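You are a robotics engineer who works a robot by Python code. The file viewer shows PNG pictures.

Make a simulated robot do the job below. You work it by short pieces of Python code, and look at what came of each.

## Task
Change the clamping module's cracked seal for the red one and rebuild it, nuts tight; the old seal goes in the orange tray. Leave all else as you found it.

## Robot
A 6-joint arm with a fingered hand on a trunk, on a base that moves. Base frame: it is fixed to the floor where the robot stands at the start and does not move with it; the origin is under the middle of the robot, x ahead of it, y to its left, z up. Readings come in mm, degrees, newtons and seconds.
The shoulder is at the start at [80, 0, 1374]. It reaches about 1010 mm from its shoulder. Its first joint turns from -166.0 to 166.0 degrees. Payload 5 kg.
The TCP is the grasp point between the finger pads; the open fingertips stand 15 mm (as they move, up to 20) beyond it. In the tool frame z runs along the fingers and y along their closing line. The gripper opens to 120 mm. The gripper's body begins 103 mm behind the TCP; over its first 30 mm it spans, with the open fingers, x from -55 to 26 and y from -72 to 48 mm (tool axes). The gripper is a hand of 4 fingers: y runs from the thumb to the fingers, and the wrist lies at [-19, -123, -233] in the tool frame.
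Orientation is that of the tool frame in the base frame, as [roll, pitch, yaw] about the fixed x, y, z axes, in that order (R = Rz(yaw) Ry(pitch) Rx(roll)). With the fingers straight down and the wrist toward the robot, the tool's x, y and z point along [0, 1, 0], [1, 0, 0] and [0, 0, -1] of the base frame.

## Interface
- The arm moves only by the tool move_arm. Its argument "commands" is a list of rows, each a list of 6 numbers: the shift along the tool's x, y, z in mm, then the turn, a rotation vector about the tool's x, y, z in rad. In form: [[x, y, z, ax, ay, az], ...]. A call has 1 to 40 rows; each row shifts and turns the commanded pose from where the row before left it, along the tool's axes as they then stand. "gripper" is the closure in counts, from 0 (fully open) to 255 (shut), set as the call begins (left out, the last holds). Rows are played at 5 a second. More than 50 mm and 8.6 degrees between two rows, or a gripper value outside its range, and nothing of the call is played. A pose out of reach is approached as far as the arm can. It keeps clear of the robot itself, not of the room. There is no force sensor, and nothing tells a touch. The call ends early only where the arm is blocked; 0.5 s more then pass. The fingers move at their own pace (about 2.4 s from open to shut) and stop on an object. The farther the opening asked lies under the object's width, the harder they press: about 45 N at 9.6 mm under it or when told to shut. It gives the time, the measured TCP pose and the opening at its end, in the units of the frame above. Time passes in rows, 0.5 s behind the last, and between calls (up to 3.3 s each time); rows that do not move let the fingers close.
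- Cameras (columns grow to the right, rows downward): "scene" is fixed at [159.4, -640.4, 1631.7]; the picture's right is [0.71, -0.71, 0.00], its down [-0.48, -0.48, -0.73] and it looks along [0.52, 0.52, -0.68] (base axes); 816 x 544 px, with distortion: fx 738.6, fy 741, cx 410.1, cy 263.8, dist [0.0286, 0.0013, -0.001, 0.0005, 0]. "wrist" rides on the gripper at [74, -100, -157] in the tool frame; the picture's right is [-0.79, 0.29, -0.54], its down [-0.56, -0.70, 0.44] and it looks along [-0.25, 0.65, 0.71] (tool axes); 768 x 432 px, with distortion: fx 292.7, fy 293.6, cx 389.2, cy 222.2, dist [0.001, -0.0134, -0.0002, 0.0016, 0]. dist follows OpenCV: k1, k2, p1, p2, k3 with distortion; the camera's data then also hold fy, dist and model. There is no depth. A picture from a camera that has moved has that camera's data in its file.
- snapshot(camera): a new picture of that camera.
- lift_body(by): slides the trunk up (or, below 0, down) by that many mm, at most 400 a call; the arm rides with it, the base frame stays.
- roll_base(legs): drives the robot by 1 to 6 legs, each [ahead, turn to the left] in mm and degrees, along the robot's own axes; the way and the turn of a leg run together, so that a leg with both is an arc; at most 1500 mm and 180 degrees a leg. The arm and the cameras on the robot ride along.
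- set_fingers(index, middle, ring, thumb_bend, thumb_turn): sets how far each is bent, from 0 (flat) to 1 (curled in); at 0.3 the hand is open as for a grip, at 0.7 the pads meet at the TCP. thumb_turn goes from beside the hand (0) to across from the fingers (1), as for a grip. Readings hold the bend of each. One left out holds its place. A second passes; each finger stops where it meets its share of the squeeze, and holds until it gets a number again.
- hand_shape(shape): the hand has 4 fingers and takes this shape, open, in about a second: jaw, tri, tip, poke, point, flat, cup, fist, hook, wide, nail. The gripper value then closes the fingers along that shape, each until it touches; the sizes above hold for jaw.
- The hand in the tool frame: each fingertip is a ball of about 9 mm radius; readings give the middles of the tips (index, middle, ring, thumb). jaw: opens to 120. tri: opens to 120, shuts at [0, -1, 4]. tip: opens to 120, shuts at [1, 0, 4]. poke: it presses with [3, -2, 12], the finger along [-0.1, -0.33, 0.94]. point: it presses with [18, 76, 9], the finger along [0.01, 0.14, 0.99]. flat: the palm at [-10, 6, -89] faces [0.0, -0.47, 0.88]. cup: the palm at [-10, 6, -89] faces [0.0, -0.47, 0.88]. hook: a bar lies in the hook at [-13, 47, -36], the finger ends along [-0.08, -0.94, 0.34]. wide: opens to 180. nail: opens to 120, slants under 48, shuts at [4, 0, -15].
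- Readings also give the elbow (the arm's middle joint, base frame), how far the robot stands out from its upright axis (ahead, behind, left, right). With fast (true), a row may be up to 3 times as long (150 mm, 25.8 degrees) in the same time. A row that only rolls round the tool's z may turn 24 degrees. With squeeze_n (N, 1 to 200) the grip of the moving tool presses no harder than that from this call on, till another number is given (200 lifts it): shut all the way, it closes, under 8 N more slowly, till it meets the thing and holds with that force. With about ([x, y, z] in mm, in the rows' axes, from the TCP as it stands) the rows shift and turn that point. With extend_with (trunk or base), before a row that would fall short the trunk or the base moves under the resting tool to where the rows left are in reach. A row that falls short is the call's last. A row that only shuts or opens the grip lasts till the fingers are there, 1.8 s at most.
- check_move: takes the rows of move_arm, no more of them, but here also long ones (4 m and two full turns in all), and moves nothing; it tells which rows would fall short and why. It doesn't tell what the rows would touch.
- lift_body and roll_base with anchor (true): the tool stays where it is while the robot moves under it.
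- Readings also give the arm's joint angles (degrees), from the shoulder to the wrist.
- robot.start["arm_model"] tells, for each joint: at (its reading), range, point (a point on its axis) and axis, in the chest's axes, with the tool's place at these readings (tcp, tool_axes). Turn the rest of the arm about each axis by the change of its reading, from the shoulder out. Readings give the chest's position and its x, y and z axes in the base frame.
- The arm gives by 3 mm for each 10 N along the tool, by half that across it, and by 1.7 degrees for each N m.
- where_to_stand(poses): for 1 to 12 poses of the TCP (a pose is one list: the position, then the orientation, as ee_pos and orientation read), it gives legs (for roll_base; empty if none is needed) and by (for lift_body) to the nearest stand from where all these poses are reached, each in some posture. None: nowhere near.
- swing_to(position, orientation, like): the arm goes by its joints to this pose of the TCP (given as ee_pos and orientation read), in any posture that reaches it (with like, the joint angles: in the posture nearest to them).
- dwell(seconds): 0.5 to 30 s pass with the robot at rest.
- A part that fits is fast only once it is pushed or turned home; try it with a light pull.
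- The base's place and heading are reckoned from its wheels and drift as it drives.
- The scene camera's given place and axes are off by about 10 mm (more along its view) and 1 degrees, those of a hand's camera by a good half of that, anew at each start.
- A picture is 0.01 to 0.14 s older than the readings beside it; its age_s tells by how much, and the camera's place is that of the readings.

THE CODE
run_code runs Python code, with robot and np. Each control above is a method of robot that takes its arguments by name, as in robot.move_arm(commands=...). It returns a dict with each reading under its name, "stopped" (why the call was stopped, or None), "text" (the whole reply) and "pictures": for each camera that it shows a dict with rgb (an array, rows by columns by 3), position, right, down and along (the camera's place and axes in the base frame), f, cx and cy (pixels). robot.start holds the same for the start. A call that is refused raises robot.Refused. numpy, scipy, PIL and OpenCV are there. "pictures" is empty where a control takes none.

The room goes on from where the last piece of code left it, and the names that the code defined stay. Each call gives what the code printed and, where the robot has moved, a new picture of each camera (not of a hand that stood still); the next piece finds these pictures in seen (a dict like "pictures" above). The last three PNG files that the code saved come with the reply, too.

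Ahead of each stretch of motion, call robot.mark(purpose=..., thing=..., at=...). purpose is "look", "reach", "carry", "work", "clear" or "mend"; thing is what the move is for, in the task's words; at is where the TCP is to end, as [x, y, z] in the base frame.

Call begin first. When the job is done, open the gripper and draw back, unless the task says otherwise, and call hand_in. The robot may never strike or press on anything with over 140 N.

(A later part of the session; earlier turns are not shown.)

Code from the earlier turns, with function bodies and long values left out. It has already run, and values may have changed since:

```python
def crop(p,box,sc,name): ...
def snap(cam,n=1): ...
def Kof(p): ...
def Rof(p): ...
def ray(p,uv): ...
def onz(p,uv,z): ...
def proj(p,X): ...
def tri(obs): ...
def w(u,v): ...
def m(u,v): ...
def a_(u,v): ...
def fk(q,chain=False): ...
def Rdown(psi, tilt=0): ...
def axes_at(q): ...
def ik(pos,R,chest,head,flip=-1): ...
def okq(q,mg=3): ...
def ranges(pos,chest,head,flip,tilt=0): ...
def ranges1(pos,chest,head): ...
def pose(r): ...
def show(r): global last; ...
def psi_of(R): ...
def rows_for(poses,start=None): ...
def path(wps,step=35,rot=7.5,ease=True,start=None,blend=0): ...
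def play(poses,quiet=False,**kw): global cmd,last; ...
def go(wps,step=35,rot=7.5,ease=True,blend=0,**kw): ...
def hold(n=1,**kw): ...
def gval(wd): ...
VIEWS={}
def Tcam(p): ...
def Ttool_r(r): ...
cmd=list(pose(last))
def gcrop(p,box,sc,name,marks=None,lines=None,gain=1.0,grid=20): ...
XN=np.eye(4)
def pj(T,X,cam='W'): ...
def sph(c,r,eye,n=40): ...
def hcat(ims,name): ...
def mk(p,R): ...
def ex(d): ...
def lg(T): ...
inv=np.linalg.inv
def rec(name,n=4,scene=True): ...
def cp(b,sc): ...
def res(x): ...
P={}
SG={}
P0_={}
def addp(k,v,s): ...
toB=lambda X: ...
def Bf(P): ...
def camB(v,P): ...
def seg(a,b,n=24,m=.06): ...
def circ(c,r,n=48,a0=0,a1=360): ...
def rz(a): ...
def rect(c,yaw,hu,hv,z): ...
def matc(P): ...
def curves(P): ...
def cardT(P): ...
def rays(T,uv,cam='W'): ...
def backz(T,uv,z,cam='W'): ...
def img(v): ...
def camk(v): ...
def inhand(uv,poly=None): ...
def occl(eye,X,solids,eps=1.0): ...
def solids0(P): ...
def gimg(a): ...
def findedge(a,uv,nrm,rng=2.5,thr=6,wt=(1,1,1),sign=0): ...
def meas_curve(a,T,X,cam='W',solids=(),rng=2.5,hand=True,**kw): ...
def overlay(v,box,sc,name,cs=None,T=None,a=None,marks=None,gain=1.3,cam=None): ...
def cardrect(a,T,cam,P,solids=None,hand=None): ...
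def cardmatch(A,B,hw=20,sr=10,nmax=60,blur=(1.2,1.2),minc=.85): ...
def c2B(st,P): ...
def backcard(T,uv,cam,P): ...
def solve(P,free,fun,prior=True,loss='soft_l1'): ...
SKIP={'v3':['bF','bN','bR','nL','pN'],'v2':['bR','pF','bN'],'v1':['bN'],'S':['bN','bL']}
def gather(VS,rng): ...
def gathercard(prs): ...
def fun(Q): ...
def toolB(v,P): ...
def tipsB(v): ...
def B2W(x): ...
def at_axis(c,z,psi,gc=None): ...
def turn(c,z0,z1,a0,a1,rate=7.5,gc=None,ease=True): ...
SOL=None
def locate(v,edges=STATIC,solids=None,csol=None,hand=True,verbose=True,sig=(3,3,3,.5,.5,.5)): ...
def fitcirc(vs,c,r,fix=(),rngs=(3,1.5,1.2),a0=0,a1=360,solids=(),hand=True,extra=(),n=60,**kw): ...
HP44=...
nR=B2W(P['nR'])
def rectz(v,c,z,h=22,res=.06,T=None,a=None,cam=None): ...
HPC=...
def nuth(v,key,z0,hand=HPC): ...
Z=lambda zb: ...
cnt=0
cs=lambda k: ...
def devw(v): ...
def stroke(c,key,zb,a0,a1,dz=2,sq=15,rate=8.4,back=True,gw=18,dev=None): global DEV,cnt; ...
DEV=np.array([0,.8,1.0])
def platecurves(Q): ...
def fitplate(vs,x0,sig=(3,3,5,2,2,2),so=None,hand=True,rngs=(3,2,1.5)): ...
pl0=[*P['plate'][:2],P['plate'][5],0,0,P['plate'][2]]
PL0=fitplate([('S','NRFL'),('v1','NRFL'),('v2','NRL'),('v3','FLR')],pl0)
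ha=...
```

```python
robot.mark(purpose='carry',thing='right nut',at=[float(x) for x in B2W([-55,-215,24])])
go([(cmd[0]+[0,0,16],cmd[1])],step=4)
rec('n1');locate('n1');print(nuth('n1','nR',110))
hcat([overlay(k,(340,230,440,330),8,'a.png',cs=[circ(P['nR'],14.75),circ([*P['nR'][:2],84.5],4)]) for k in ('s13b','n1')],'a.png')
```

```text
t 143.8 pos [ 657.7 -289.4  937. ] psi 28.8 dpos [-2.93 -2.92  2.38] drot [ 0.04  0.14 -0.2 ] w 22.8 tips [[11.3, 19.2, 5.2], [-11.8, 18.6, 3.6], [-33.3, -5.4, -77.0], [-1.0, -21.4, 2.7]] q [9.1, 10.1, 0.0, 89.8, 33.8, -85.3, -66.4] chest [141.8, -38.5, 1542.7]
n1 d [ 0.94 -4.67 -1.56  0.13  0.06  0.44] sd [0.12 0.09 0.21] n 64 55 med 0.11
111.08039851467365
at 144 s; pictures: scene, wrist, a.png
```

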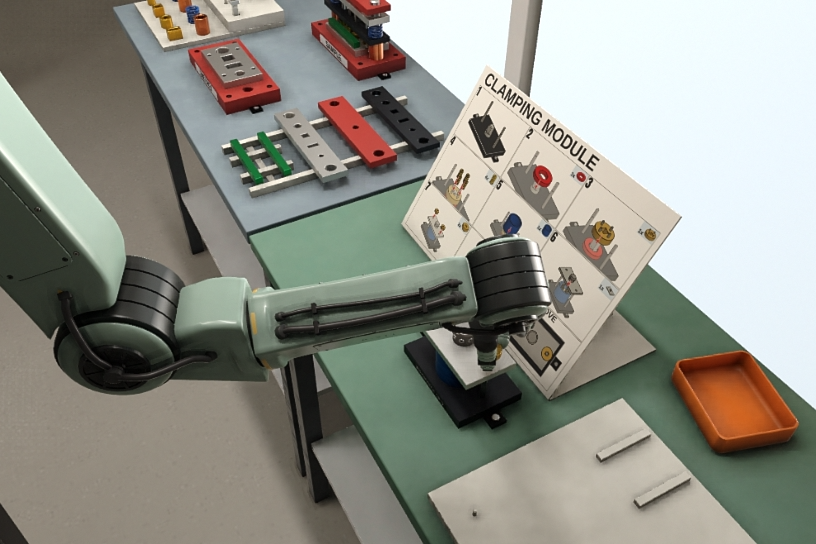

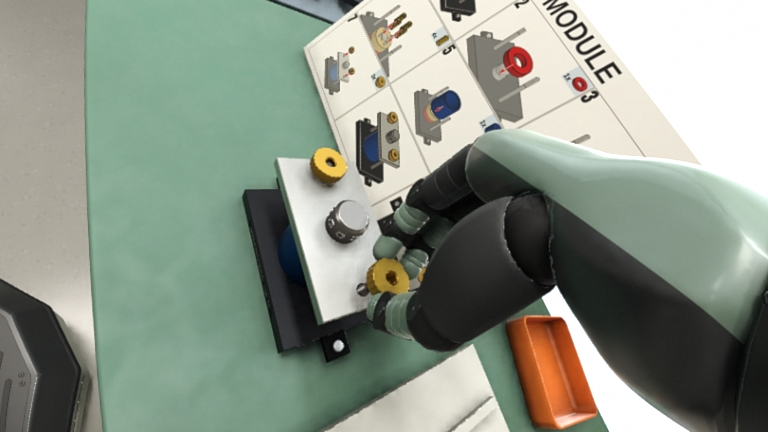

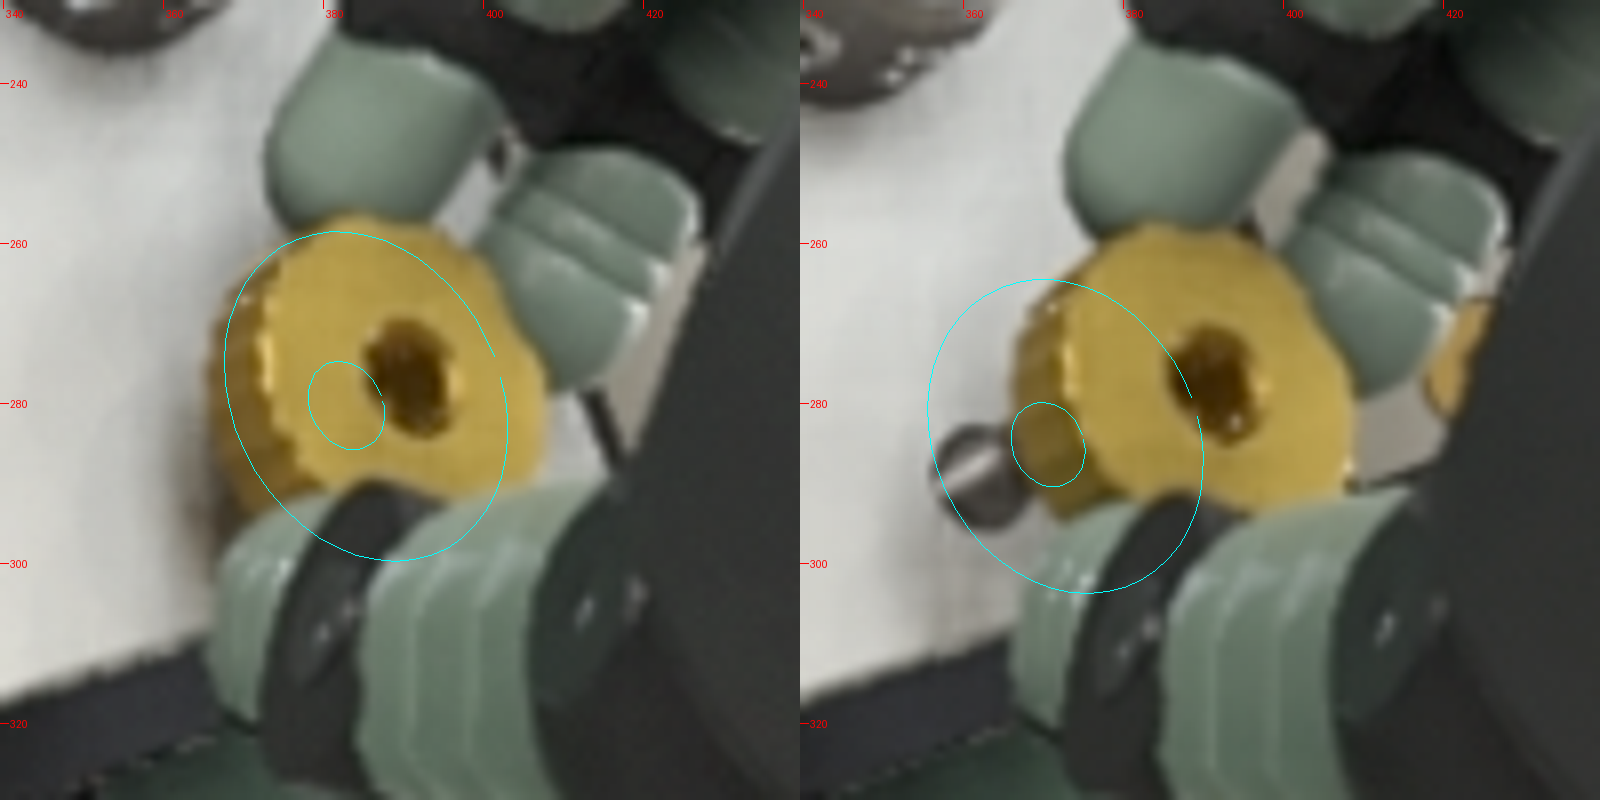

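```python
_curves0=curves
def curves(P):
    o=_curves0(P);q=rect((0,0),0,P['base'][0],P['base'][1],P['bz'][0])
    for i,s in enumerate('NRFL'): o['b'+s+'b']=seg(q[i],q[(i+1)%4])
    return o
addp('bz',[0],.01)
def base_edges(eye):
    hu,hv=P['base'][:2];o=[]
    for s,vis in (('N',eye[0]<-hu),('F',eye[0]>hu),('R',eye[1]<-hv),('L',eye[1]>hv)): o.append('b'+s+('b' if vis else ''))
    return o
TABS=[('b',(0,86),12.5,12,0,5),('b',(0,-86),12.5,12,0,5),('c',(0,75),12.5,0,14),('c',(0,-75),12.5,0,14)]
def gather(VS,rng):
    ED=[];cs=curves(P);so=solids0(P)
    for v in VS:
        T=camB(v,P);be=base_edges(T[:3,3])
        for k,X in cs.items():
            if k[0]=='b' and k not in be: continue
            if k[0]!='b' and k in SKIP.get(v,[]): continue
            i,q,n=meas_curve(img(v),T,X,camk(v),so+(TABS if k[0]=='b' else []),rng)
            if len(i)>2: ED.append((v,k,i,q,n))
    return ED
VS=['S','v1','v2','v3','g0','g3','n1','s10a','s5b']
for v in ('n1','s5b'): SKIP[v]=['nR','nRh']
SKIP['s10a']=['nR','nRh','pN','nL']
for v in VS[1:]:
    P0_['d'+v]=lg(inv(VIEWS[v]['T'])@Ttool_r(VIEWS[v]['r']));SG['d'+v]=np.array([.8,.8,.8,.15,.15,.15])
FREE=['B','X','S','base','plate','nL','nR','nut','mat','card']+['d'+v for v in VS[1:]]
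for it,rng in enumerate((2,1.5)):
    ED=gather(VS,rng);CM=gathercard([('S','v1'),('S','v2'),('S','v3'),('v2','v1'),('v2','v3'),('v3','g0'),('S','g3'),('v3','g3'),('v2','g3'),('S','n1'),('g3','n1'),('v2','n1'),('v3','s10a'),('S','s10a'),('g3','s5b'),('S','s5b')])
    sd,s=solve(P,FREE,fun);print(it,np.sqrt(np.mean(s.fun**2)),[len(c[2]) for c in CM])
for k in FREE: print(k,P[k]-(P0_[k] if k[0]=='d' else 0),'+-',sd[k])
print((XN@ex(P['X']))[:3,3])
print([float(np.round(np.median(abs(r))*.35,2)) for r in fun(P)[len(ED):]])
for (v,k,i,q,n),r in zip(ED,fun(P)):
    if abs(np.median(r)*.45)>.2: print(v,k,len(i),'%.2f/%.2f'%(np.median(r)*.45,r.std()*.45),end=' | ')
```

```text
0 0.5439981389640389 [40, 59, 59, 38, 55, 56, 60, 9, 15, 60, 60, 15, 57, 52, 60, 60]
1 0.5018303556189597 [41, 59, 59, 39, 56, 57, 60, 9, 15, 60, 60, 15, 57, 53, 60, 60]
B [-0.76 -1.11 -0.99 -0.01  0.06 -0.19] +- [0.52 0.5  1.19 0.08 0.08 0.19]
X [-0.89  3.08 -1.99  0.25  0.42 -0.24] +- [0.67 0.69 1.04 0.12 0.1  0.15]
S [-4.44 -1.87 -0.12 -0.04  0.57 -0.17] +- [2.11 1.48 3.06 0.07 0.14 0.14]
base [49.66 74.57 14.26] +- [0.22 0.26 0.31]
plate [-0.04  0.01  0.04 37.61 67.37 74.92  6.  ] +- [0.15 0.07 0.05 0.13 0.23 0.34 2.  ]
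nL [ 0.56 53.83 90.21] +- [0.17 0.2  0.38]
nR [  0.22 -53.43  90.38] +- [0.16 0.2  0.38]
nut [14.75  4.53] +- [0.05 0.03]
mat [-133.84 -140.62   -0.38  298.72  248.78   10.56] +- [0.48 0.5  0.05 1.02 0.9  0.26]
card [76.25  0.01 29.87] +- [0.34 0.07 0.05]
dv1 [ 0.26 -0.09 -0.63  0.1   0.01  0.01] +- [0.63 0.63 0.41 0.07 0.07 0.06]
dv2 [ 0.91  0.6  -0.59 -0.04 -0.03  0.02] +- [0.37 0.37 0.33 0.06 0.06 0.05]
dv3 [-0.08  0.22  0.52 -0.05  0.03  0.02] +- [0.43 0.4  0.3  0.08 0.08 0.06]
dg0 [ 0.04 -0.12 -0.14 -0.01 -0.06 -0.01] +- [0.45 0.42 0.31 0.08 0.08 0.06]
dg3 [ 0.07 -0.36  0.02 -0.14 -0.01  0.05] +- [0.43 0.44 0.31 0.07 0.07 0.06]
dn1 [-0.18  0.09  1.07  0.04 -0.04  0.06] +- [0.43 0.44 0.3  0.08 0.08 0.06]
ds10a [-0.59 -0.29 -0.09  0.16  0.03 -0.21] +- [0.45 0.42 0.31 0.08 0.08 0.06]
ds5b [-0.46 -0.3  -0.14 -0.14  0.03  0.03] +- [0.43 0.44 0.31 0.08 0.08 0.06]
[  73.48 -103.71 -156.57]
[0.07, 0.06, 0.03, 0.03, 0.03, 0.03, 0.05, 0.02, 0.03, 0.06, 0.04, 0.04, 0.03, 0.04, 0.02, 0.05, 0.09]
S pF 24 -0.32/0.05 | S mN 7 -0.40/0.07 | v1 pN 24 0.27/0.12 | v1 nLh 20 -0.28/0.24 | v1 nRh 20 -0.39/0.38 | v2 bL 6 0.22/0.04 | v2 pL 12 -0.23/0.18 | v2 nLh 17 0.87/0.82 | v2 nRh 20 0.49/0.41 | v3 nRh 20 -0.32/0.28 | g0 pR 4 0.52/0.39 | g0 pL 10 -0.20/0.18 | g0 nLh 10 0.23/0.34 | g0 nRh 19 -0.31/0.43 | g3 bR 7 -0.38/0.39 | g3 pF 9 0.21/0.18 | n1 bRb 4 0.62/0.86 | s10a pL 9 0.55/0.55 | s10a mL 10 0.22/0.17 | s10a nLh 12 0.22/0.50 | s5b pF 8 0.26/0.16 | s5b bRb 4 -0.83/0.58 |
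at 144 s; pictures: none, as the robot has not moved
```

```python
def solids0(P):
    p=P['plate'];return [('b',p[:2],p[3]+1.5,p[4]+1.5,p[5]-8,p[5]-.1),('c',P['nL'],17,76,P['nL'][2]+6),('c',P['nR'],17,76,P['nR'][2]+6),('c',(0,0),17,76,98),('c',(0,0),36,15,70)]
CSOL=[((-40,-70,66),(40,70,100))]
REFS={v:cardrect(img(v),camB(v,P),camk(v),P,CSOL) for v in ('S','v2','v3','n1')}
EXTRA={}
def locate(v,solids=None,csol=None,hand=True,verbose=True,sig=(1.5,1.5,1.5,.25,.25,.25)):
    addp('d'+v,lg(inv(VIEWS[v]['T'])@Ttool_r(VIEWS[v]['r'])),list(sig));a=img(v);cs=curves(P);cs.update(EXTRA)
    so=solids if solids is not None else (SOL if SOL is not None else solids0(P))
    for it,rng in enumerate((3,2,1.5)):
        T=camB(v,P);R=cardrect(a,T,'W',P,csol if csol is not None else CSOL,None if hand is True else hand);pts3=[];uv=[]
        edges=base_edges(T[:3,3])+['mN','mR','mF','mL']+list(EXTRA)
        for rf in REFS:
            mt=cardmatch(REFS[rf],R,blur=(1,2.2) if rf=='S' else (1.3,1.3),sr=12 if it==0 else 6,nmax=30)
            if len(mt): pts3.append(c2B(mt[:,:2],P));uv.append(pj(T,c2B(mt[:,2:],P)))
        E=[(k,*meas_curve(a,T,cs[k],'W',so+(TABS if k[0]=='b' else []),rng,hand)) for k in edges]
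        if pts3: pts3=np.concatenate(pts3);uv=np.concatenate(uv)
        def f(Q):
            T=camB(v,Q);r=[((pj(T,cs[k][i])-q)*n).sum(1)/.4 for k,i,q,n in E if len(i)>2]
            if len(pts3): r.append((pj(T,pts3)-uv).ravel()/.4)
            return r+[np.zeros(1)]
        sd,s=solve(P,['d'+v],f)
    if verbose: print(v,'dev',devw(v),P['d'+v][3:],'vs reading',(P['d'+v]-P0_['d'+v])[:3],'sd',sd['d'+v][:3],'n',len(pts3),sum(len(e[1]) for e in E),'med',np.round(np.median(abs(s.fun))*.4,2),'TCP_B',toolB(v,P)[:3,3])
    return camB(v,P)
def look(v,n=3,scene=False,upd=1.0,**kw):
    global DEV
    rec(v,n,scene);locate(v,**kw);DEV=(1-upd)*DEV+upd*devw(v)
def poseB(c,psiB,off=(0,0,0)):
    """command that puts the tool-frame point off at bench point c; psiB is the heading of tool y in the bench frame"""
    B=Bf(P);R=B[:3,:3]@Rdown(psiB);return B2W(c)-R@np.array(off,float)-DEV,R
def intool(v,x): return (inv(toolB(v,P))@np.r_[x,1])[:3]
TH=psi_of(Bf(P)[:3,:3]@Rdown(0));print('bench heading',TH)
for v in ('s12a','s12b','s13a','s13b','n1'):
    locate(v);h=nuth(v,'nR',113 if v=='n1' else 96,HP44 if v[-1]=='a' else HPC);print('   nut top',h,intool(v,[*P['nR'][:2],h]))
nut_in=intool('n1',[*P['nR'][:2],h]);DEV=devw('n1')
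NUTH=15.4;MZ=P['mat'][5];spotR=np.array([-55,-215,MZ+NUTH]);spotL=np.array([-55,-165,MZ+NUTH])
go([poseB([-10,-95,114],30,nut_in),poseB([-48,-195,62],5,nut_in),(*poseB(spotR+[0,0,6],0,nut_in),18)],blend=.8)
look('n2',scene=True)
```

```text
bench heading -16.62666994275872
s12a dev [-2.4  -0.22  1.16] [-0.06  0.03 -0.04] vs reading [-0.45 -0.35  0.64] sd [0.05 0.1  0.1 ] n 90 57 med 0.05 TCP_B [ -1.29 -52.59  93.45]
   nut top 95.43198894908713 [ 0.82  1.52 -1.98]
s12b dev [-2.74 -1.7  -0.62] [-0.18 -0.16  0.18] vs reading [ 0.13  1.07 -0.18] sd [0.1  0.07 0.18] n 82 54 med 0.05 TCP_B [ -0.44 -56.07  94.17]
   nut top 95.10429676093291 [ 1.38  2.36 -0.93]
s13a dev [-2.66 -1.42  1.76] [-0.31  0.32  0.11] vs reading [ 0.23 -1.07 -1.37] sd [0.05 0.1  0.1 ] n 89 58 med 0.06 TCP_B [ -0.86 -54.15  95.35]
   nut top 95.66346874685634 [ 1.3  -0.03 -0.3 ]
s13b dev [-2.61 -1.57  1.01] [-0.11 -0.22  0.16] vs reading [ 0.82  0.48 -1.23] sd [0.1  0.07 0.18] n 82 52 med 0.04 TCP_B [ -0.03 -56.24  97.11]
   nut top 97.11698569013855 [ 1.8   2.19 -0.01]
n1 dev [-2.78 -2.91  1.3 ] [0.14 0.05 0.28] vs reading [-0.07  0.14  1.08] sd [0.11 0.08 0.19] n 84 50 med 0.03 TCP_B [  0.18 -57.58 113.4 ]
   nut top 113.97148968921084 [ 2.89  2.98 -0.57]
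t 146.1 pos [ 556.4 -425.7  852.3] psi -16.7 dpos [-2.55 -2.27 -0.38] drot [-0.17  0.09 -0.07] w 22.8 tips [[11.9, 19.3, 4.2], [-11.2, 18.9, 3.9], [-33.3, -5.4, -77.0], [-0.9, -22.0, 2.7]] q [25.9, 2.9, 0.0, 84.8, 26.0, -60.2, -47.1] chest [141.7, -38.4, 1542.7]
n2 dev [-3.03 -2.21  0.7 ] [ 0.   -0.13  0.  ] vs reading [-0.08 -0.48 -1.08] sd [0.07 0.06 0.12] n 17 104 med 0.09 TCP_B [ -58.43 -217.28   30.78]
at 146 s; pictures: scene, wrist
```

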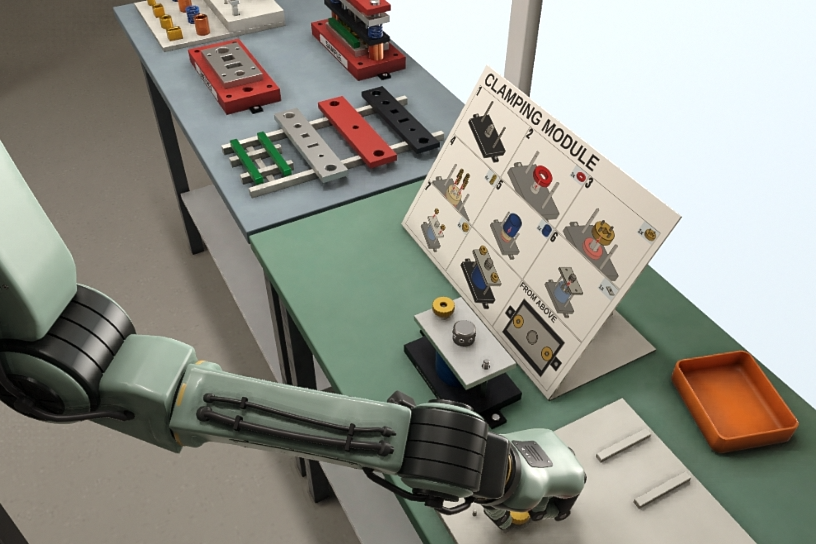

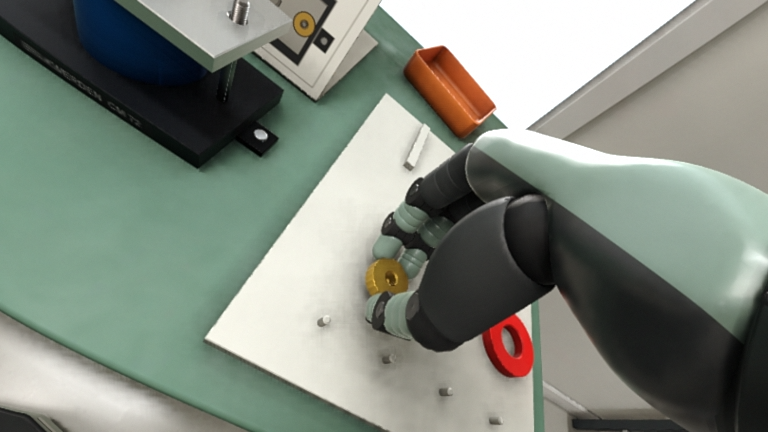

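```python
go([(cmd[0]-[0,0,5.0],cmd[1])],step=3)
robot.mark(purpose='clear',thing='right nut',at=[float(x) for x in cmd[0]+[0,0,40]])
hold(1,gripper=gval(44))
look('n3')
cNR=fitcirc(['n3'],spotR+[-1,0,0],14.75,fix=(2,3),hand=HP44);print('nut on mat',cNR,fitcirc.info)
overlay('n3',(340,230,440,330),8,'a.png',cs=[circ(cNR,14.75),circ(cNR,4.5)])
robot.mark(purpose='reach',thing='left nut',at=[float(x) for x in B2W(P['nL'])])
GC=np.array([1.0,1.2,0])
t0=toolB('n3',P)[:3,3]
go([(*poseB(t0+[0,0,30],0),20),poseB([-45,-150,125],-10),poseB([-8,20,135],-38),poseB([*P['nL'][:2],122],-45,GC),(*poseB([*P['nL'][:2],108],-45,GC),14)],blend=.7)
look('l0')
overlay('l0',(300,200,460,360),6,'b.png')
```

```text
t 147.1 pos [ 555.3 -425.7  849.5] psi -16.7 dpos [-3.65 -2.27  1.82] drot [-0.08  0.07 -0.07] w 23.1 tips [[11.9, 19.3, 4.2], [-11.2, 18.9, 3.9], [-33.3, -5.4, -77.0], [-0.9, -22.0, 2.7]] q [26.0, 2.9, 0.0, 84.0, 26.2, -59.6, -47.4] chest [141.7, -38.5, 1542.7]
t 148.6 pos [ 555.2 -425.7  849.5] psi -16.7 dpos [-3.75 -2.27  1.82] drot [-0.08  0.07 -0.07] w 42.9 tips [[11.5, 30.7, 4.8], [-11.0, 30.0, 4.7], [-33.2, -8.0, -66.2], [0.4, -31.7, 2.9]] q [26.0, 2.9, 0.0, 84.0, 26.2, -59.6, -47.4] chest [141.7, -38.5, 1542.7]
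n3 dev [-3.21 -1.91  1.37] [ 0.04 -0.04  0.02] vs reading [0.5  0.42 0.44] sd [0.06 0.06 0.12] n 15 103 med 0.09 TCP_B [ -58.68 -217.05   26.46]
nut on mat [ -57.13 -216.06   25.96   14.75] (53, 0.37, array([0.07, 0.06, 0.  , 0.  ]))
t 151.6 pos [ 688.  -183.2  928.5] psi -61.8 dpos [-3.85 -2.94 -0.63] drot [-0.14 -0.02 -0.17] w 42.7 tips [[11.5, 30.7, 4.8], [-11.0, 30.0, 4.7], [-33.2, -8.0, -66.2], [0.4, -31.7, 2.9]] q [-29.8, 3.1, 0.0, 97.2, -32.4, -82.1, 60.7] chest [141.3, -38.6, 1542.7]
l0 dev [-4.7  -1.94 -0.33] [-0.19 -0.11  0.19] vs reading [-0.27 -1.28 -0.3 ] sd [0.05 0.07 0.1 ] n 118 47 med 0.05 TCP_B [ -2.41  53.51 106.29]
at 152 s; pictures: scene, wrist, a.png, b.png
```

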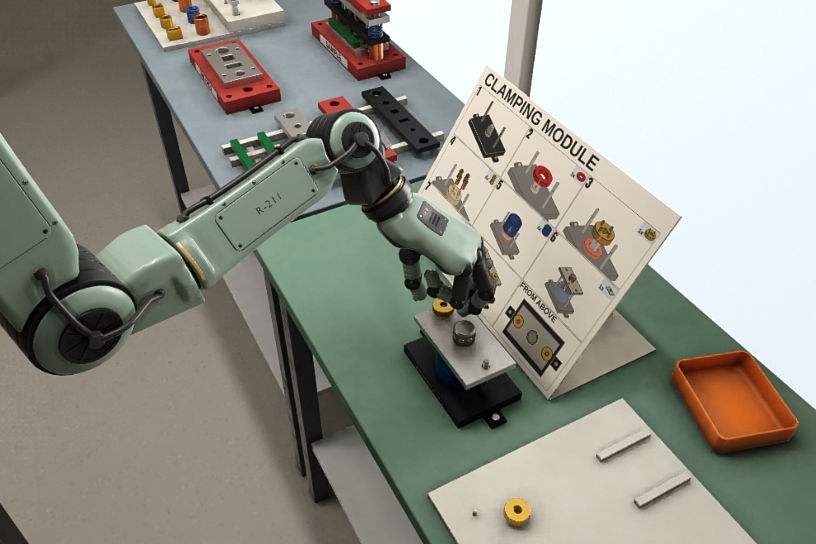

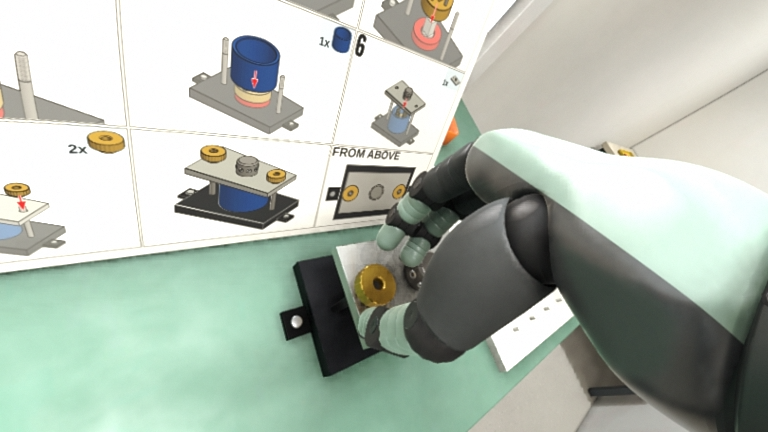

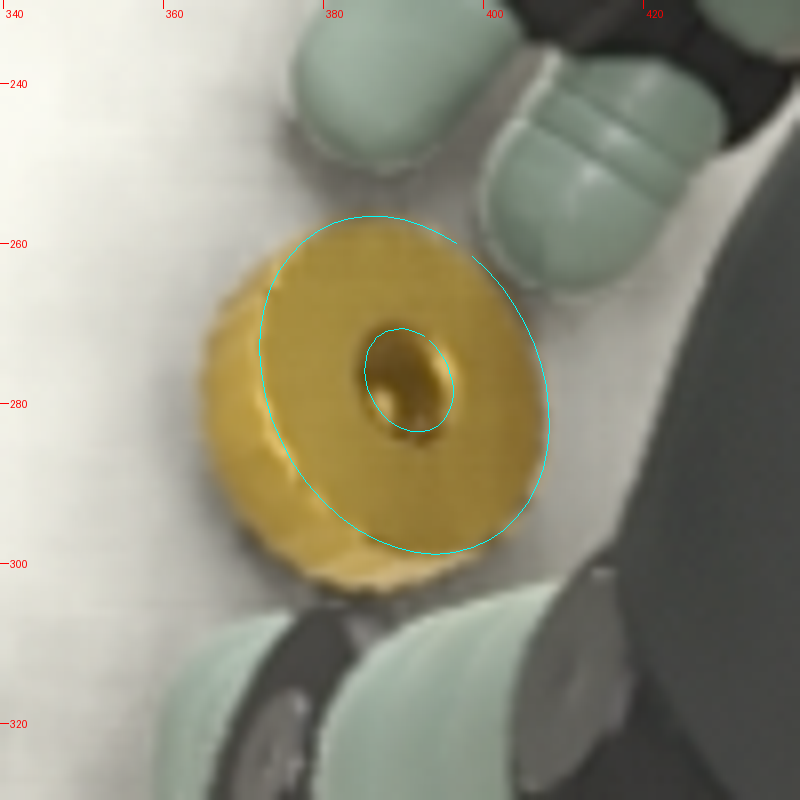

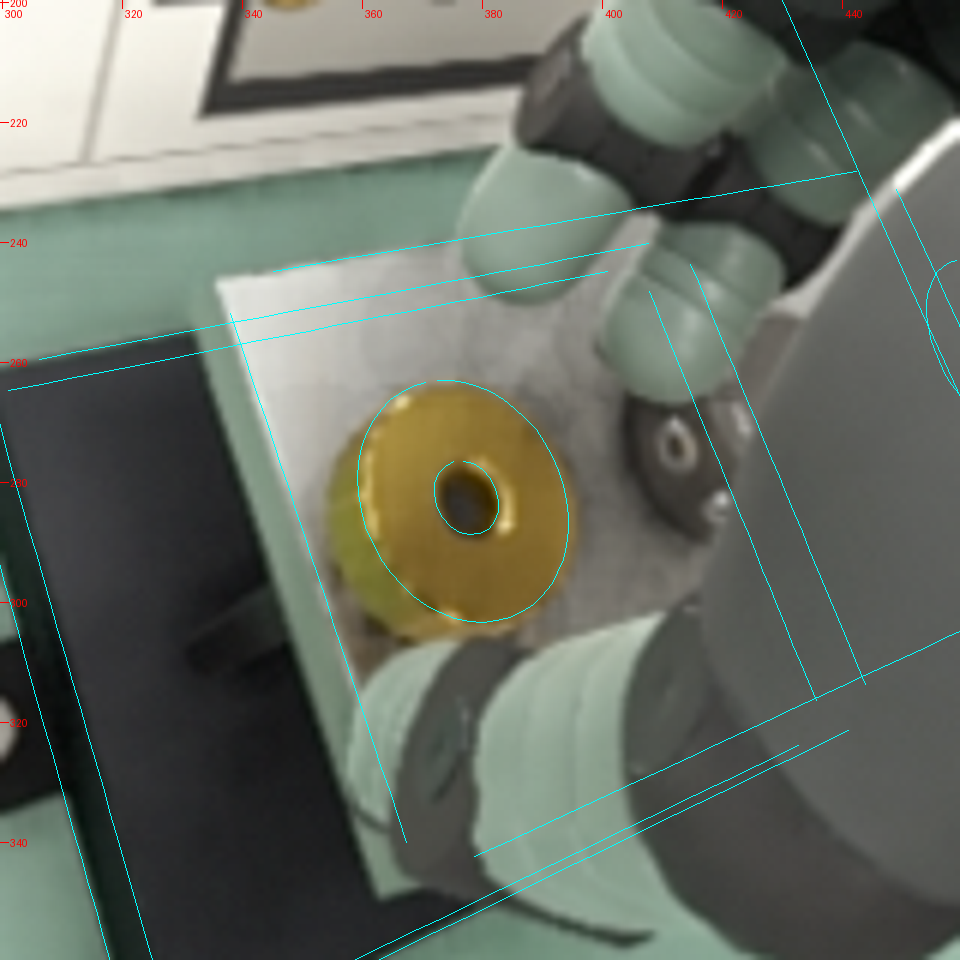

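```python
def turnB(c,z0,z1,a0,a1,rate=8.4,off=None):
    n=int(np.ceil(abs(a1-a0)/rate+1));w_=np.ones(n)
    if n>2: w_[0]=w_[-1]=.5
    return [poseB([c[0],c[1],z0+(z1-z0)*s],a0+(a1-a0)*s,GC if off is None else off) for s in np.cumsum(w_)/w_.sum()]
def nowB():
    T=inv(Bf(P))@mk(cmd[0]+DEV,cmd[1]);return T[:3,3],psi_of(T[:3,:3])
here=lambda:[(cmd[0].copy(),cmd[1].copy())]
def stroke(key,zb,a0,a1,dz=2.5,sq=15,rate=8.4,back=True,gw=18,dzg=-.5,ow=41):
    global cnt,DEV
    c=P[key]
    if back: p_,a_n=nowB();play(here()+turnB(c,p_[2],zb+dzg,a_n,a0),gripper=gval(ow),quiet=True)
    cnt+=1;va='s%da'%cnt;look(va,n=2,upd=.7,verbose=False);ha=nuth(va,key,zb,HP44);z=nowB()[0][2]
    play(here()+turnB(c,z,z+dz,a0,a1,rate=rate),gripper=gval(gw),squeeze_n=sq,quiet=True)
    vb='s%db'%cnt;look(vb,n=2,upd=0,verbose=False);hb=nuth(vb,key,ha+dz/2)
    print(cnt,'t',last['t'],'h before %.2f after %.2f'%(ha,hb),'in tool',intool(va,[*c[:2],ha]),'deva',devw(va),'devb',devw(vb),P['d'+vb][3:],'w',last['width'],last['stopped'])
    return ha,hb
go([poseB([*P['nL'][:2],90.0],-45,GC)],step=7)
robot.mark(purpose='work',thing='left nut',at=[float(x) for x in cmd[0]])
ha,hb=stroke('nL',90.2,-45,56,dz=.4,sq=38,back=False,gw=15)
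print(last['fingertips'])
hcat([overlay(k,(320,210,460,350),6,'a.png',cs=[circ(P['nL'],14.75),circ(P['nL'],4.5)]) for k in ('s%da'%cnt,'s%db'%cnt)],'a.png')
```

```text
t 152.6 pos [ 688.7 -182.3  914.7] psi -61.7 dpos [-4.62 -2.07  1.87] drot [-0.06  0.03 -0.07] w 42.7 tips [[11.5, 30.7, 4.8], [-11.0, 30.0, 4.7], [-33.2, -8.0, -66.2], [0.4, -31.7, 2.9]] q [-29.6, 3.2, 0.0, 94.8, -32.5, -80.0, 61.7] chest [141.6, -38.4, 1542.7]
14 t 156.6 h before 90.75 after 90.08 in tool [1.05 0.43 1.67] deva [-4.38 -2.64  2.09] devb [-4.87 -2.21  1.62] [-0.29 -0.25  0.16] w 19.5 None
[[12.6, 18.3, 5.1], [-12.2, 16.6, 4.7], [-33.7, -5.4, -78.4], [0.1, -21.1, 2.4]]
at 157 s; pictures: scene, wrist, a.png
```

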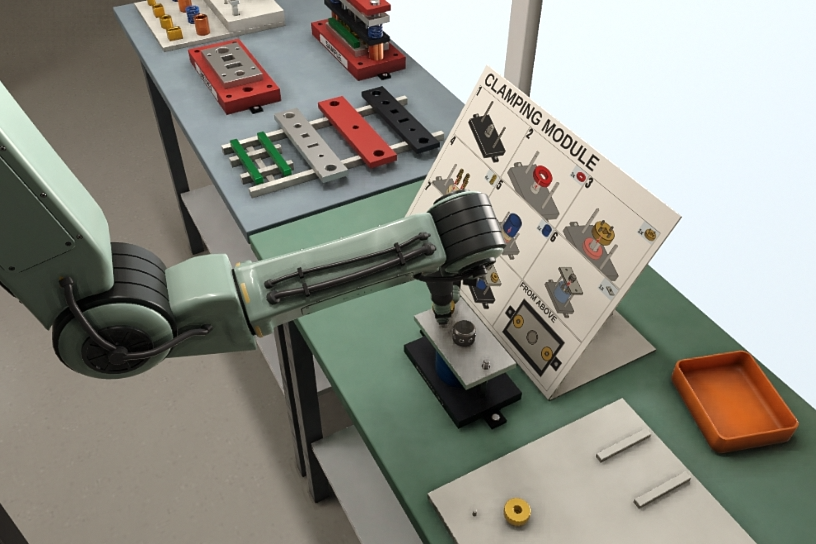

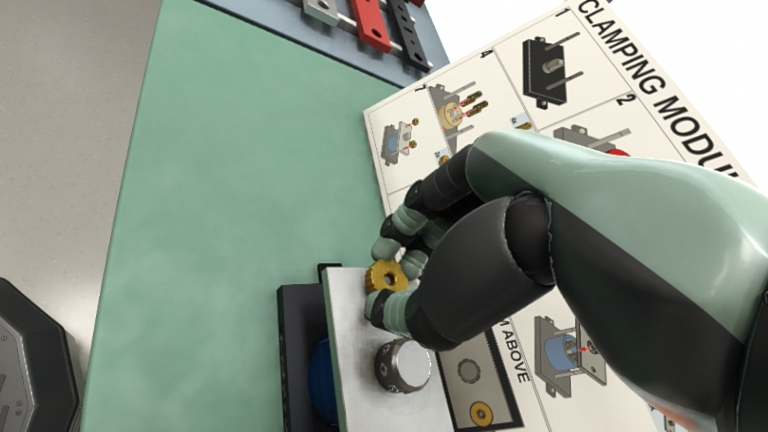

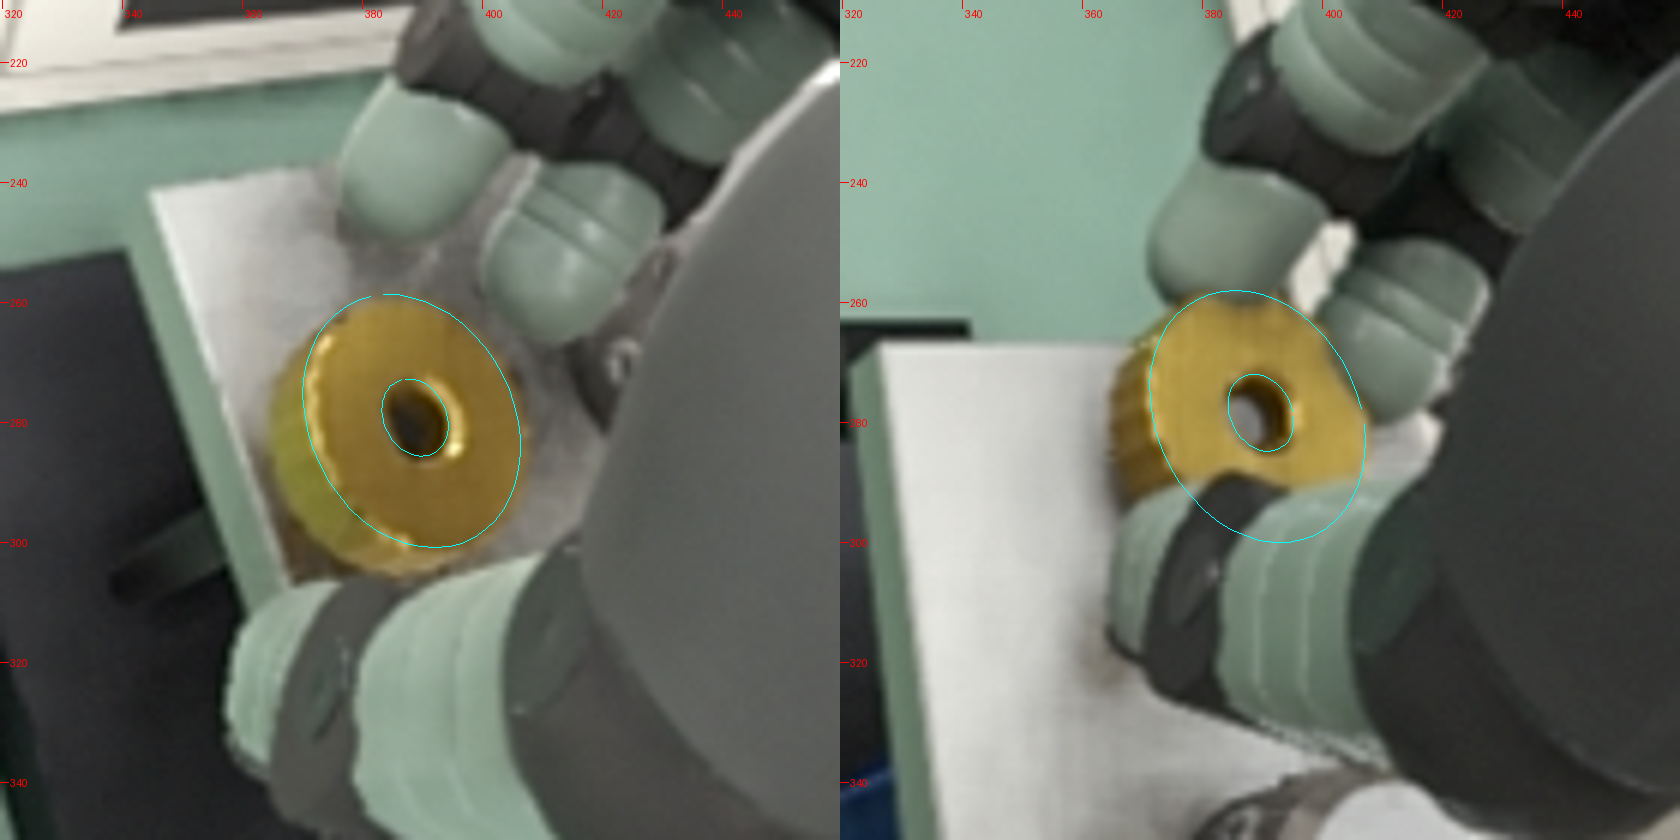

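```python
for i in range(5):
    ha,hb=stroke('nL',ha+.2,-45,57,dz=.5,dzg=-.8)
    if last['stopped'] or (i==1 and ha<91.0): break
print(fitplate([('s%da'%cnt,'FL'),('s%db'%cnt,'NL')],[0,0,74.9,0,0,0]),fitplate.info)
hcat([overlay(k,(320,210,460,350),6,'a.png',cs=[circ(P['nL'],14.75),circ(P['nL'],4.5)]) for k in ('s%da'%cnt,'s%db'%cnt)],'a.png')
```

```text
15 t 165.0 h before 91.20 after 90.34 in tool [ 1.31  0.74 -0.24] deva [-4.52 -2.98  2.16] devb [-4.77 -2.63  1.23] [-0.2   0.26  0.11] w 22.0 None
16 t 173.5 h before 91.76 after 90.61 in tool [ 1.09  2.01 -0.72] deva [-4.96 -2.13  2.36] devb [-5.45 -2.89  1.24] [-0.25 -0.33  0.2 ] w 23.0 None
17 t 182.0 h before 91.96 after 90.93 in tool [ 1.22  1.11 -1.16] deva [-4.97 -2.52  1.87] devb [-5.48 -2.82  1.24] [-0.32 -0.28  0.2 ] w 23.3 None
18 t 190.7 h before 92.30 after 91.28 in tool [ 1.67  1.36 -1.86] deva [-5.59 -2.64  1.05] devb [-5.88 -2.9   0.7 ] [-0.33 -0.25 -0.03] w 21.7 None
19 t 199.3 h before 93.07 after 91.47 in tool [ 0.91  1.16 -2.5 ] deva [-5.28 -2.58  0.2 ] devb [-6.35 -3.04 -0.61] [-0.17  0.1  -0.13] w 24.1 None
[-0.38  0.45 76.15 -1.72 -0.01 -0.44] ([('F', 5), ('L', 13), ('N', 20), ('L', 11)], 0.09, array([0.34, 0.08, 0.71, 0.8 , 0.29, 0.37]))
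at 199 s; pictures: scene, wrist, a.png
```

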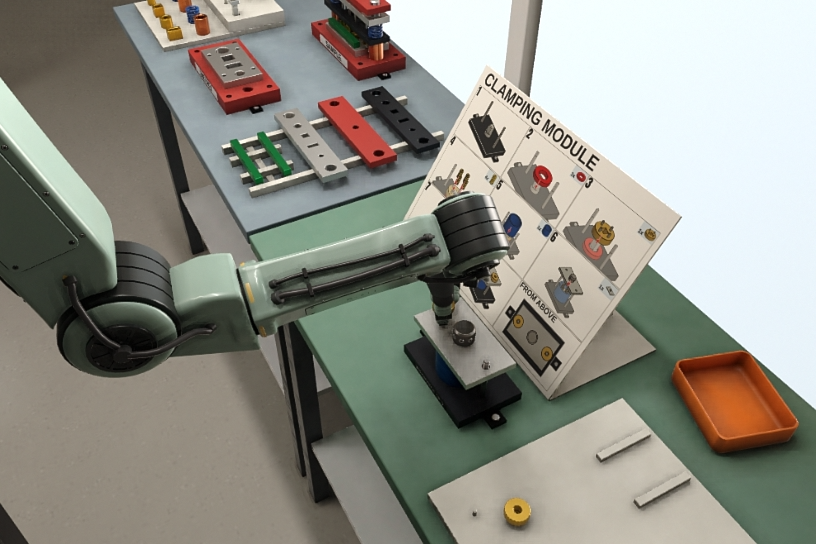

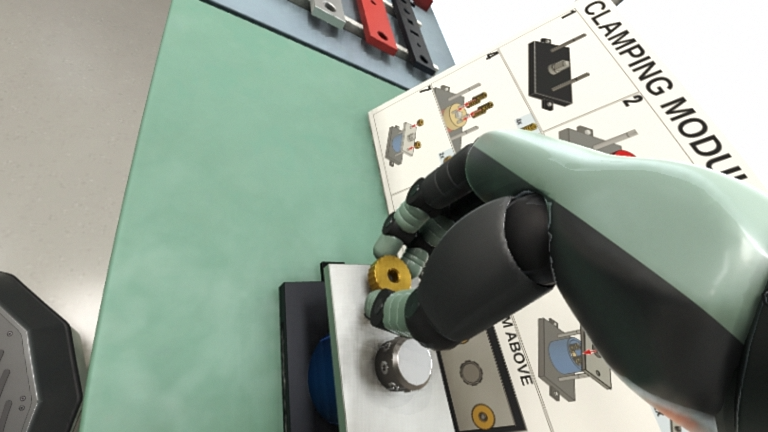

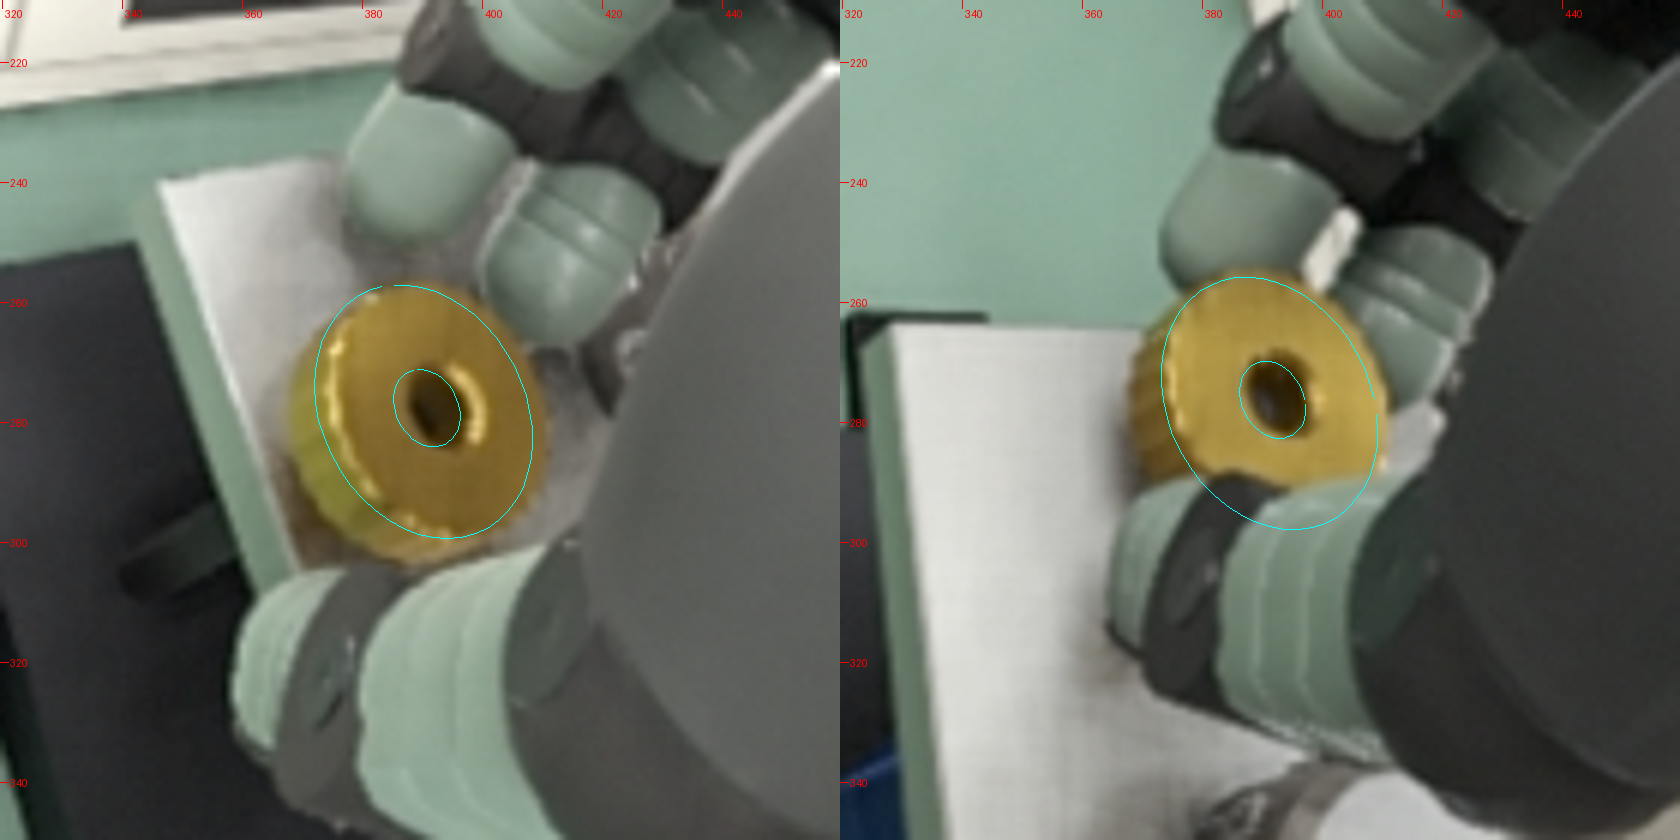

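```python
for n in range(6,16):
    ha,hb=stroke('nL',90.5+.354*n,-45,57,dz=(.5 if n<13 else 2.5),dzg=-.3)
    if last['stopped'] or (n>=13 and hb-ha>-.2): break
hcat([overlay(k,(320,210,460,350),6,'a.png',cs=[circ(P['nL'],14.75),circ(P['nL'],4.5)]) for k in ('s%da'%cnt,'s%db'%cnt)],'a.png')
```

```text
20 t 207.7 h before 93.02 after 91.96 in tool [ 0.79  0.92 -1.55] deva [-4.99 -2.73 -0.33] devb [-5.54 -2.82 -0.83] [-0.32 -0.16 -0.13] w 21.9 None
21 t 216.2 h before 93.52 after 92.26 in tool [ 1.95  1.63 -1.43] deva [-6.12 -2.75 -0.66] devb [-6.05 -3.1  -1.43] [-0.2  -0.23  0.15] w 21.9 None
22 t 224.8 h before 93.51 after 92.73 in tool [ 2.41  0.99 -1.83] deva [-6.95 -3.59 -1.83] devb [-6.89 -4.12 -2.26] [-0.3  -0.11  0.05] w 23.0 None
23 t 233.5 h before 94.33 after 93.08 in tool [ 1.17  1.86 -0.79] deva [-7.06 -2.82 -1.28] devb [-7.73 -3.01 -2.46] [-0.11 -0.16  0.04] w 22.3 None
24 t 242.2 h before 94.43 after 93.24 in tool [ 0.86  1.77 -0.96] deva [-7.07 -2.41 -1.59] devb [-8.14 -3.58 -2.76] [-0.25  0.02  0.19] w 24.7 None
25 t 250.7 h before 95.18 after 93.64 in tool [ 0.76  1.59 -1.85] deva [-7.01 -2.13 -2.28] devb [-7.62 -3.63 -3.47] [-0.39  0.04  0.11] w 21.8 None
26 t 259.2 h before 95.11 after 93.77 in tool [ 2.43  0.88 -2.75] deva [-8.13 -3.22 -4.14] devb [-8.3  -3.25 -4.62] [-0.35 -0.13  0.3 ] w 23.1 None
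27 t 267.7 h before 95.95 after 94.61 in tool [ 0.73  1.53 -1.67] deva [-7.71 -2.52 -4.04] devb [-8.42 -3.33 -5.93] [-0.36 -0.29  0.06] w 21.9 None
28 t 276.8 h before 96.08 after 96.72 in tool [ 2.66  1.56 -0.78] deva [-9.37 -3.12 -3.73] devb [-8.93 -4.56 -3.96] [-0.08 -0.12  0.19] w 25.2 None
at 277 s; pictures: scene, wrist, a.png
```

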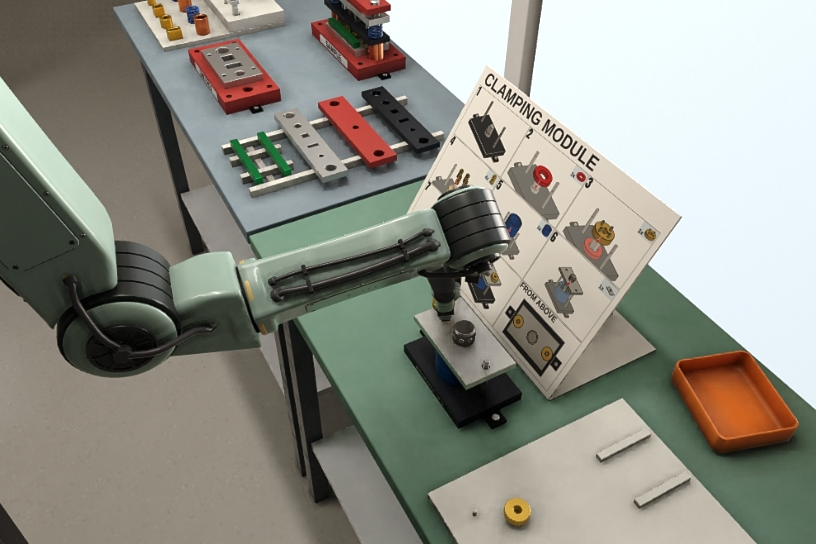

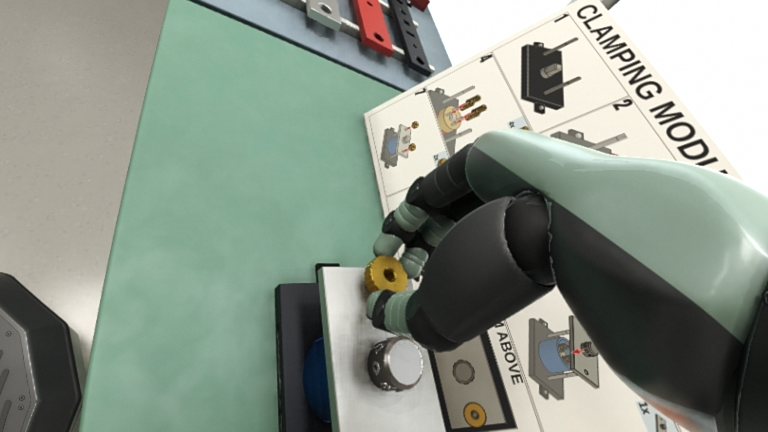

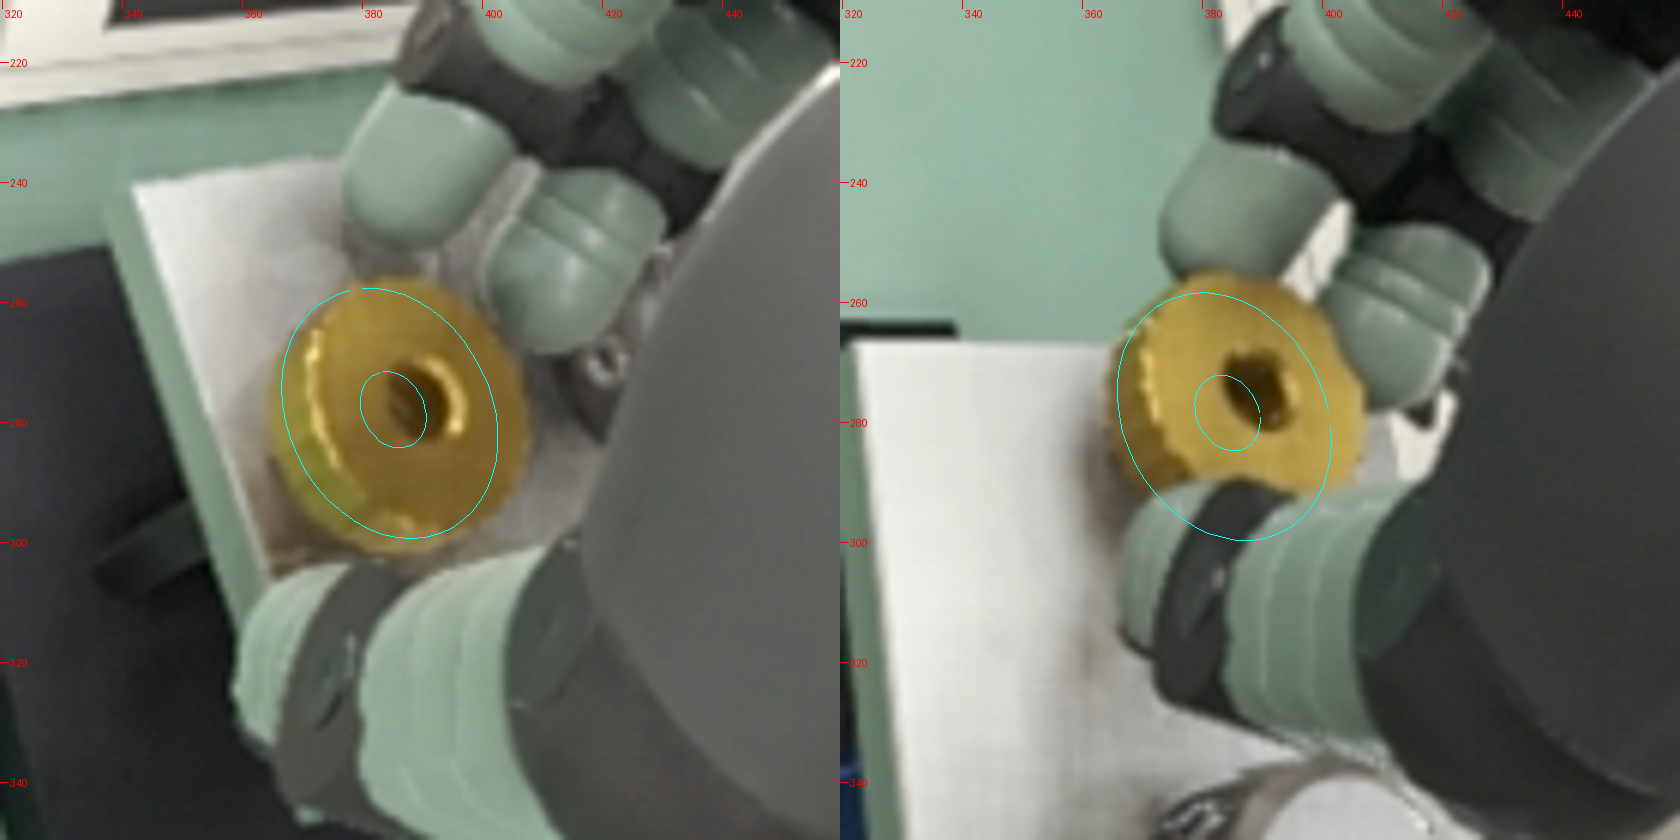

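```python
DEV=devw('s%db'%cnt);nut_in=intool('s%db'%cnt,[*P['nL'][:2],hb+.6]);print(nut_in)
robot.mark(purpose='carry',thing='left nut',at=[float(x) for x in B2W(spotL)])
p_,a_n=nowB()
go([(*poseB(p_+[0,0,12],a_n),5),(*poseB(p_+[0,0,30],a_n),15),poseB([-60,-10,126],32,nut_in),poseB([-72,-110,100],10,nut_in),poseB([-58,-160,55],0,nut_in),(*poseB(spotL+[0,0,5],0,nut_in),15)],blend=.7)
look('n4',scene=True)
overlay('n4',(340,230,440,330),8,'a.png',cs=[])
```

```text
[2.18 2.25 0.25]
t 280.3 pos [ 570.9 -378.9  853.5] psi -16.5 dpos [-9.41 -5.49 -4.26] drot [0.11 0.32 0.13] w 24.9 tips [[10.8, 21.8, 5.1], [-11.2, 18.9, 2.7], [-33.8, -5.5, -78.1], [0.8, -19.6, 1.2]] q [19.7, -1.2, 0.0, 89.7, 22.5, -58.6, -40.1] chest [143.2, -38.5, 1544.2]
n4 dev [-8.64 -4.03 -3.87] [ 0.21 -0.02 -0.15] vs reading [ 1.62  0.32 -0.39] sd [0.07 0.07 0.1 ] n 8 90 med 0.09 TCP_B [ -57.13 -166.6    31.3 ]
at 280 s; pictures: scene, wrist, a.png
```

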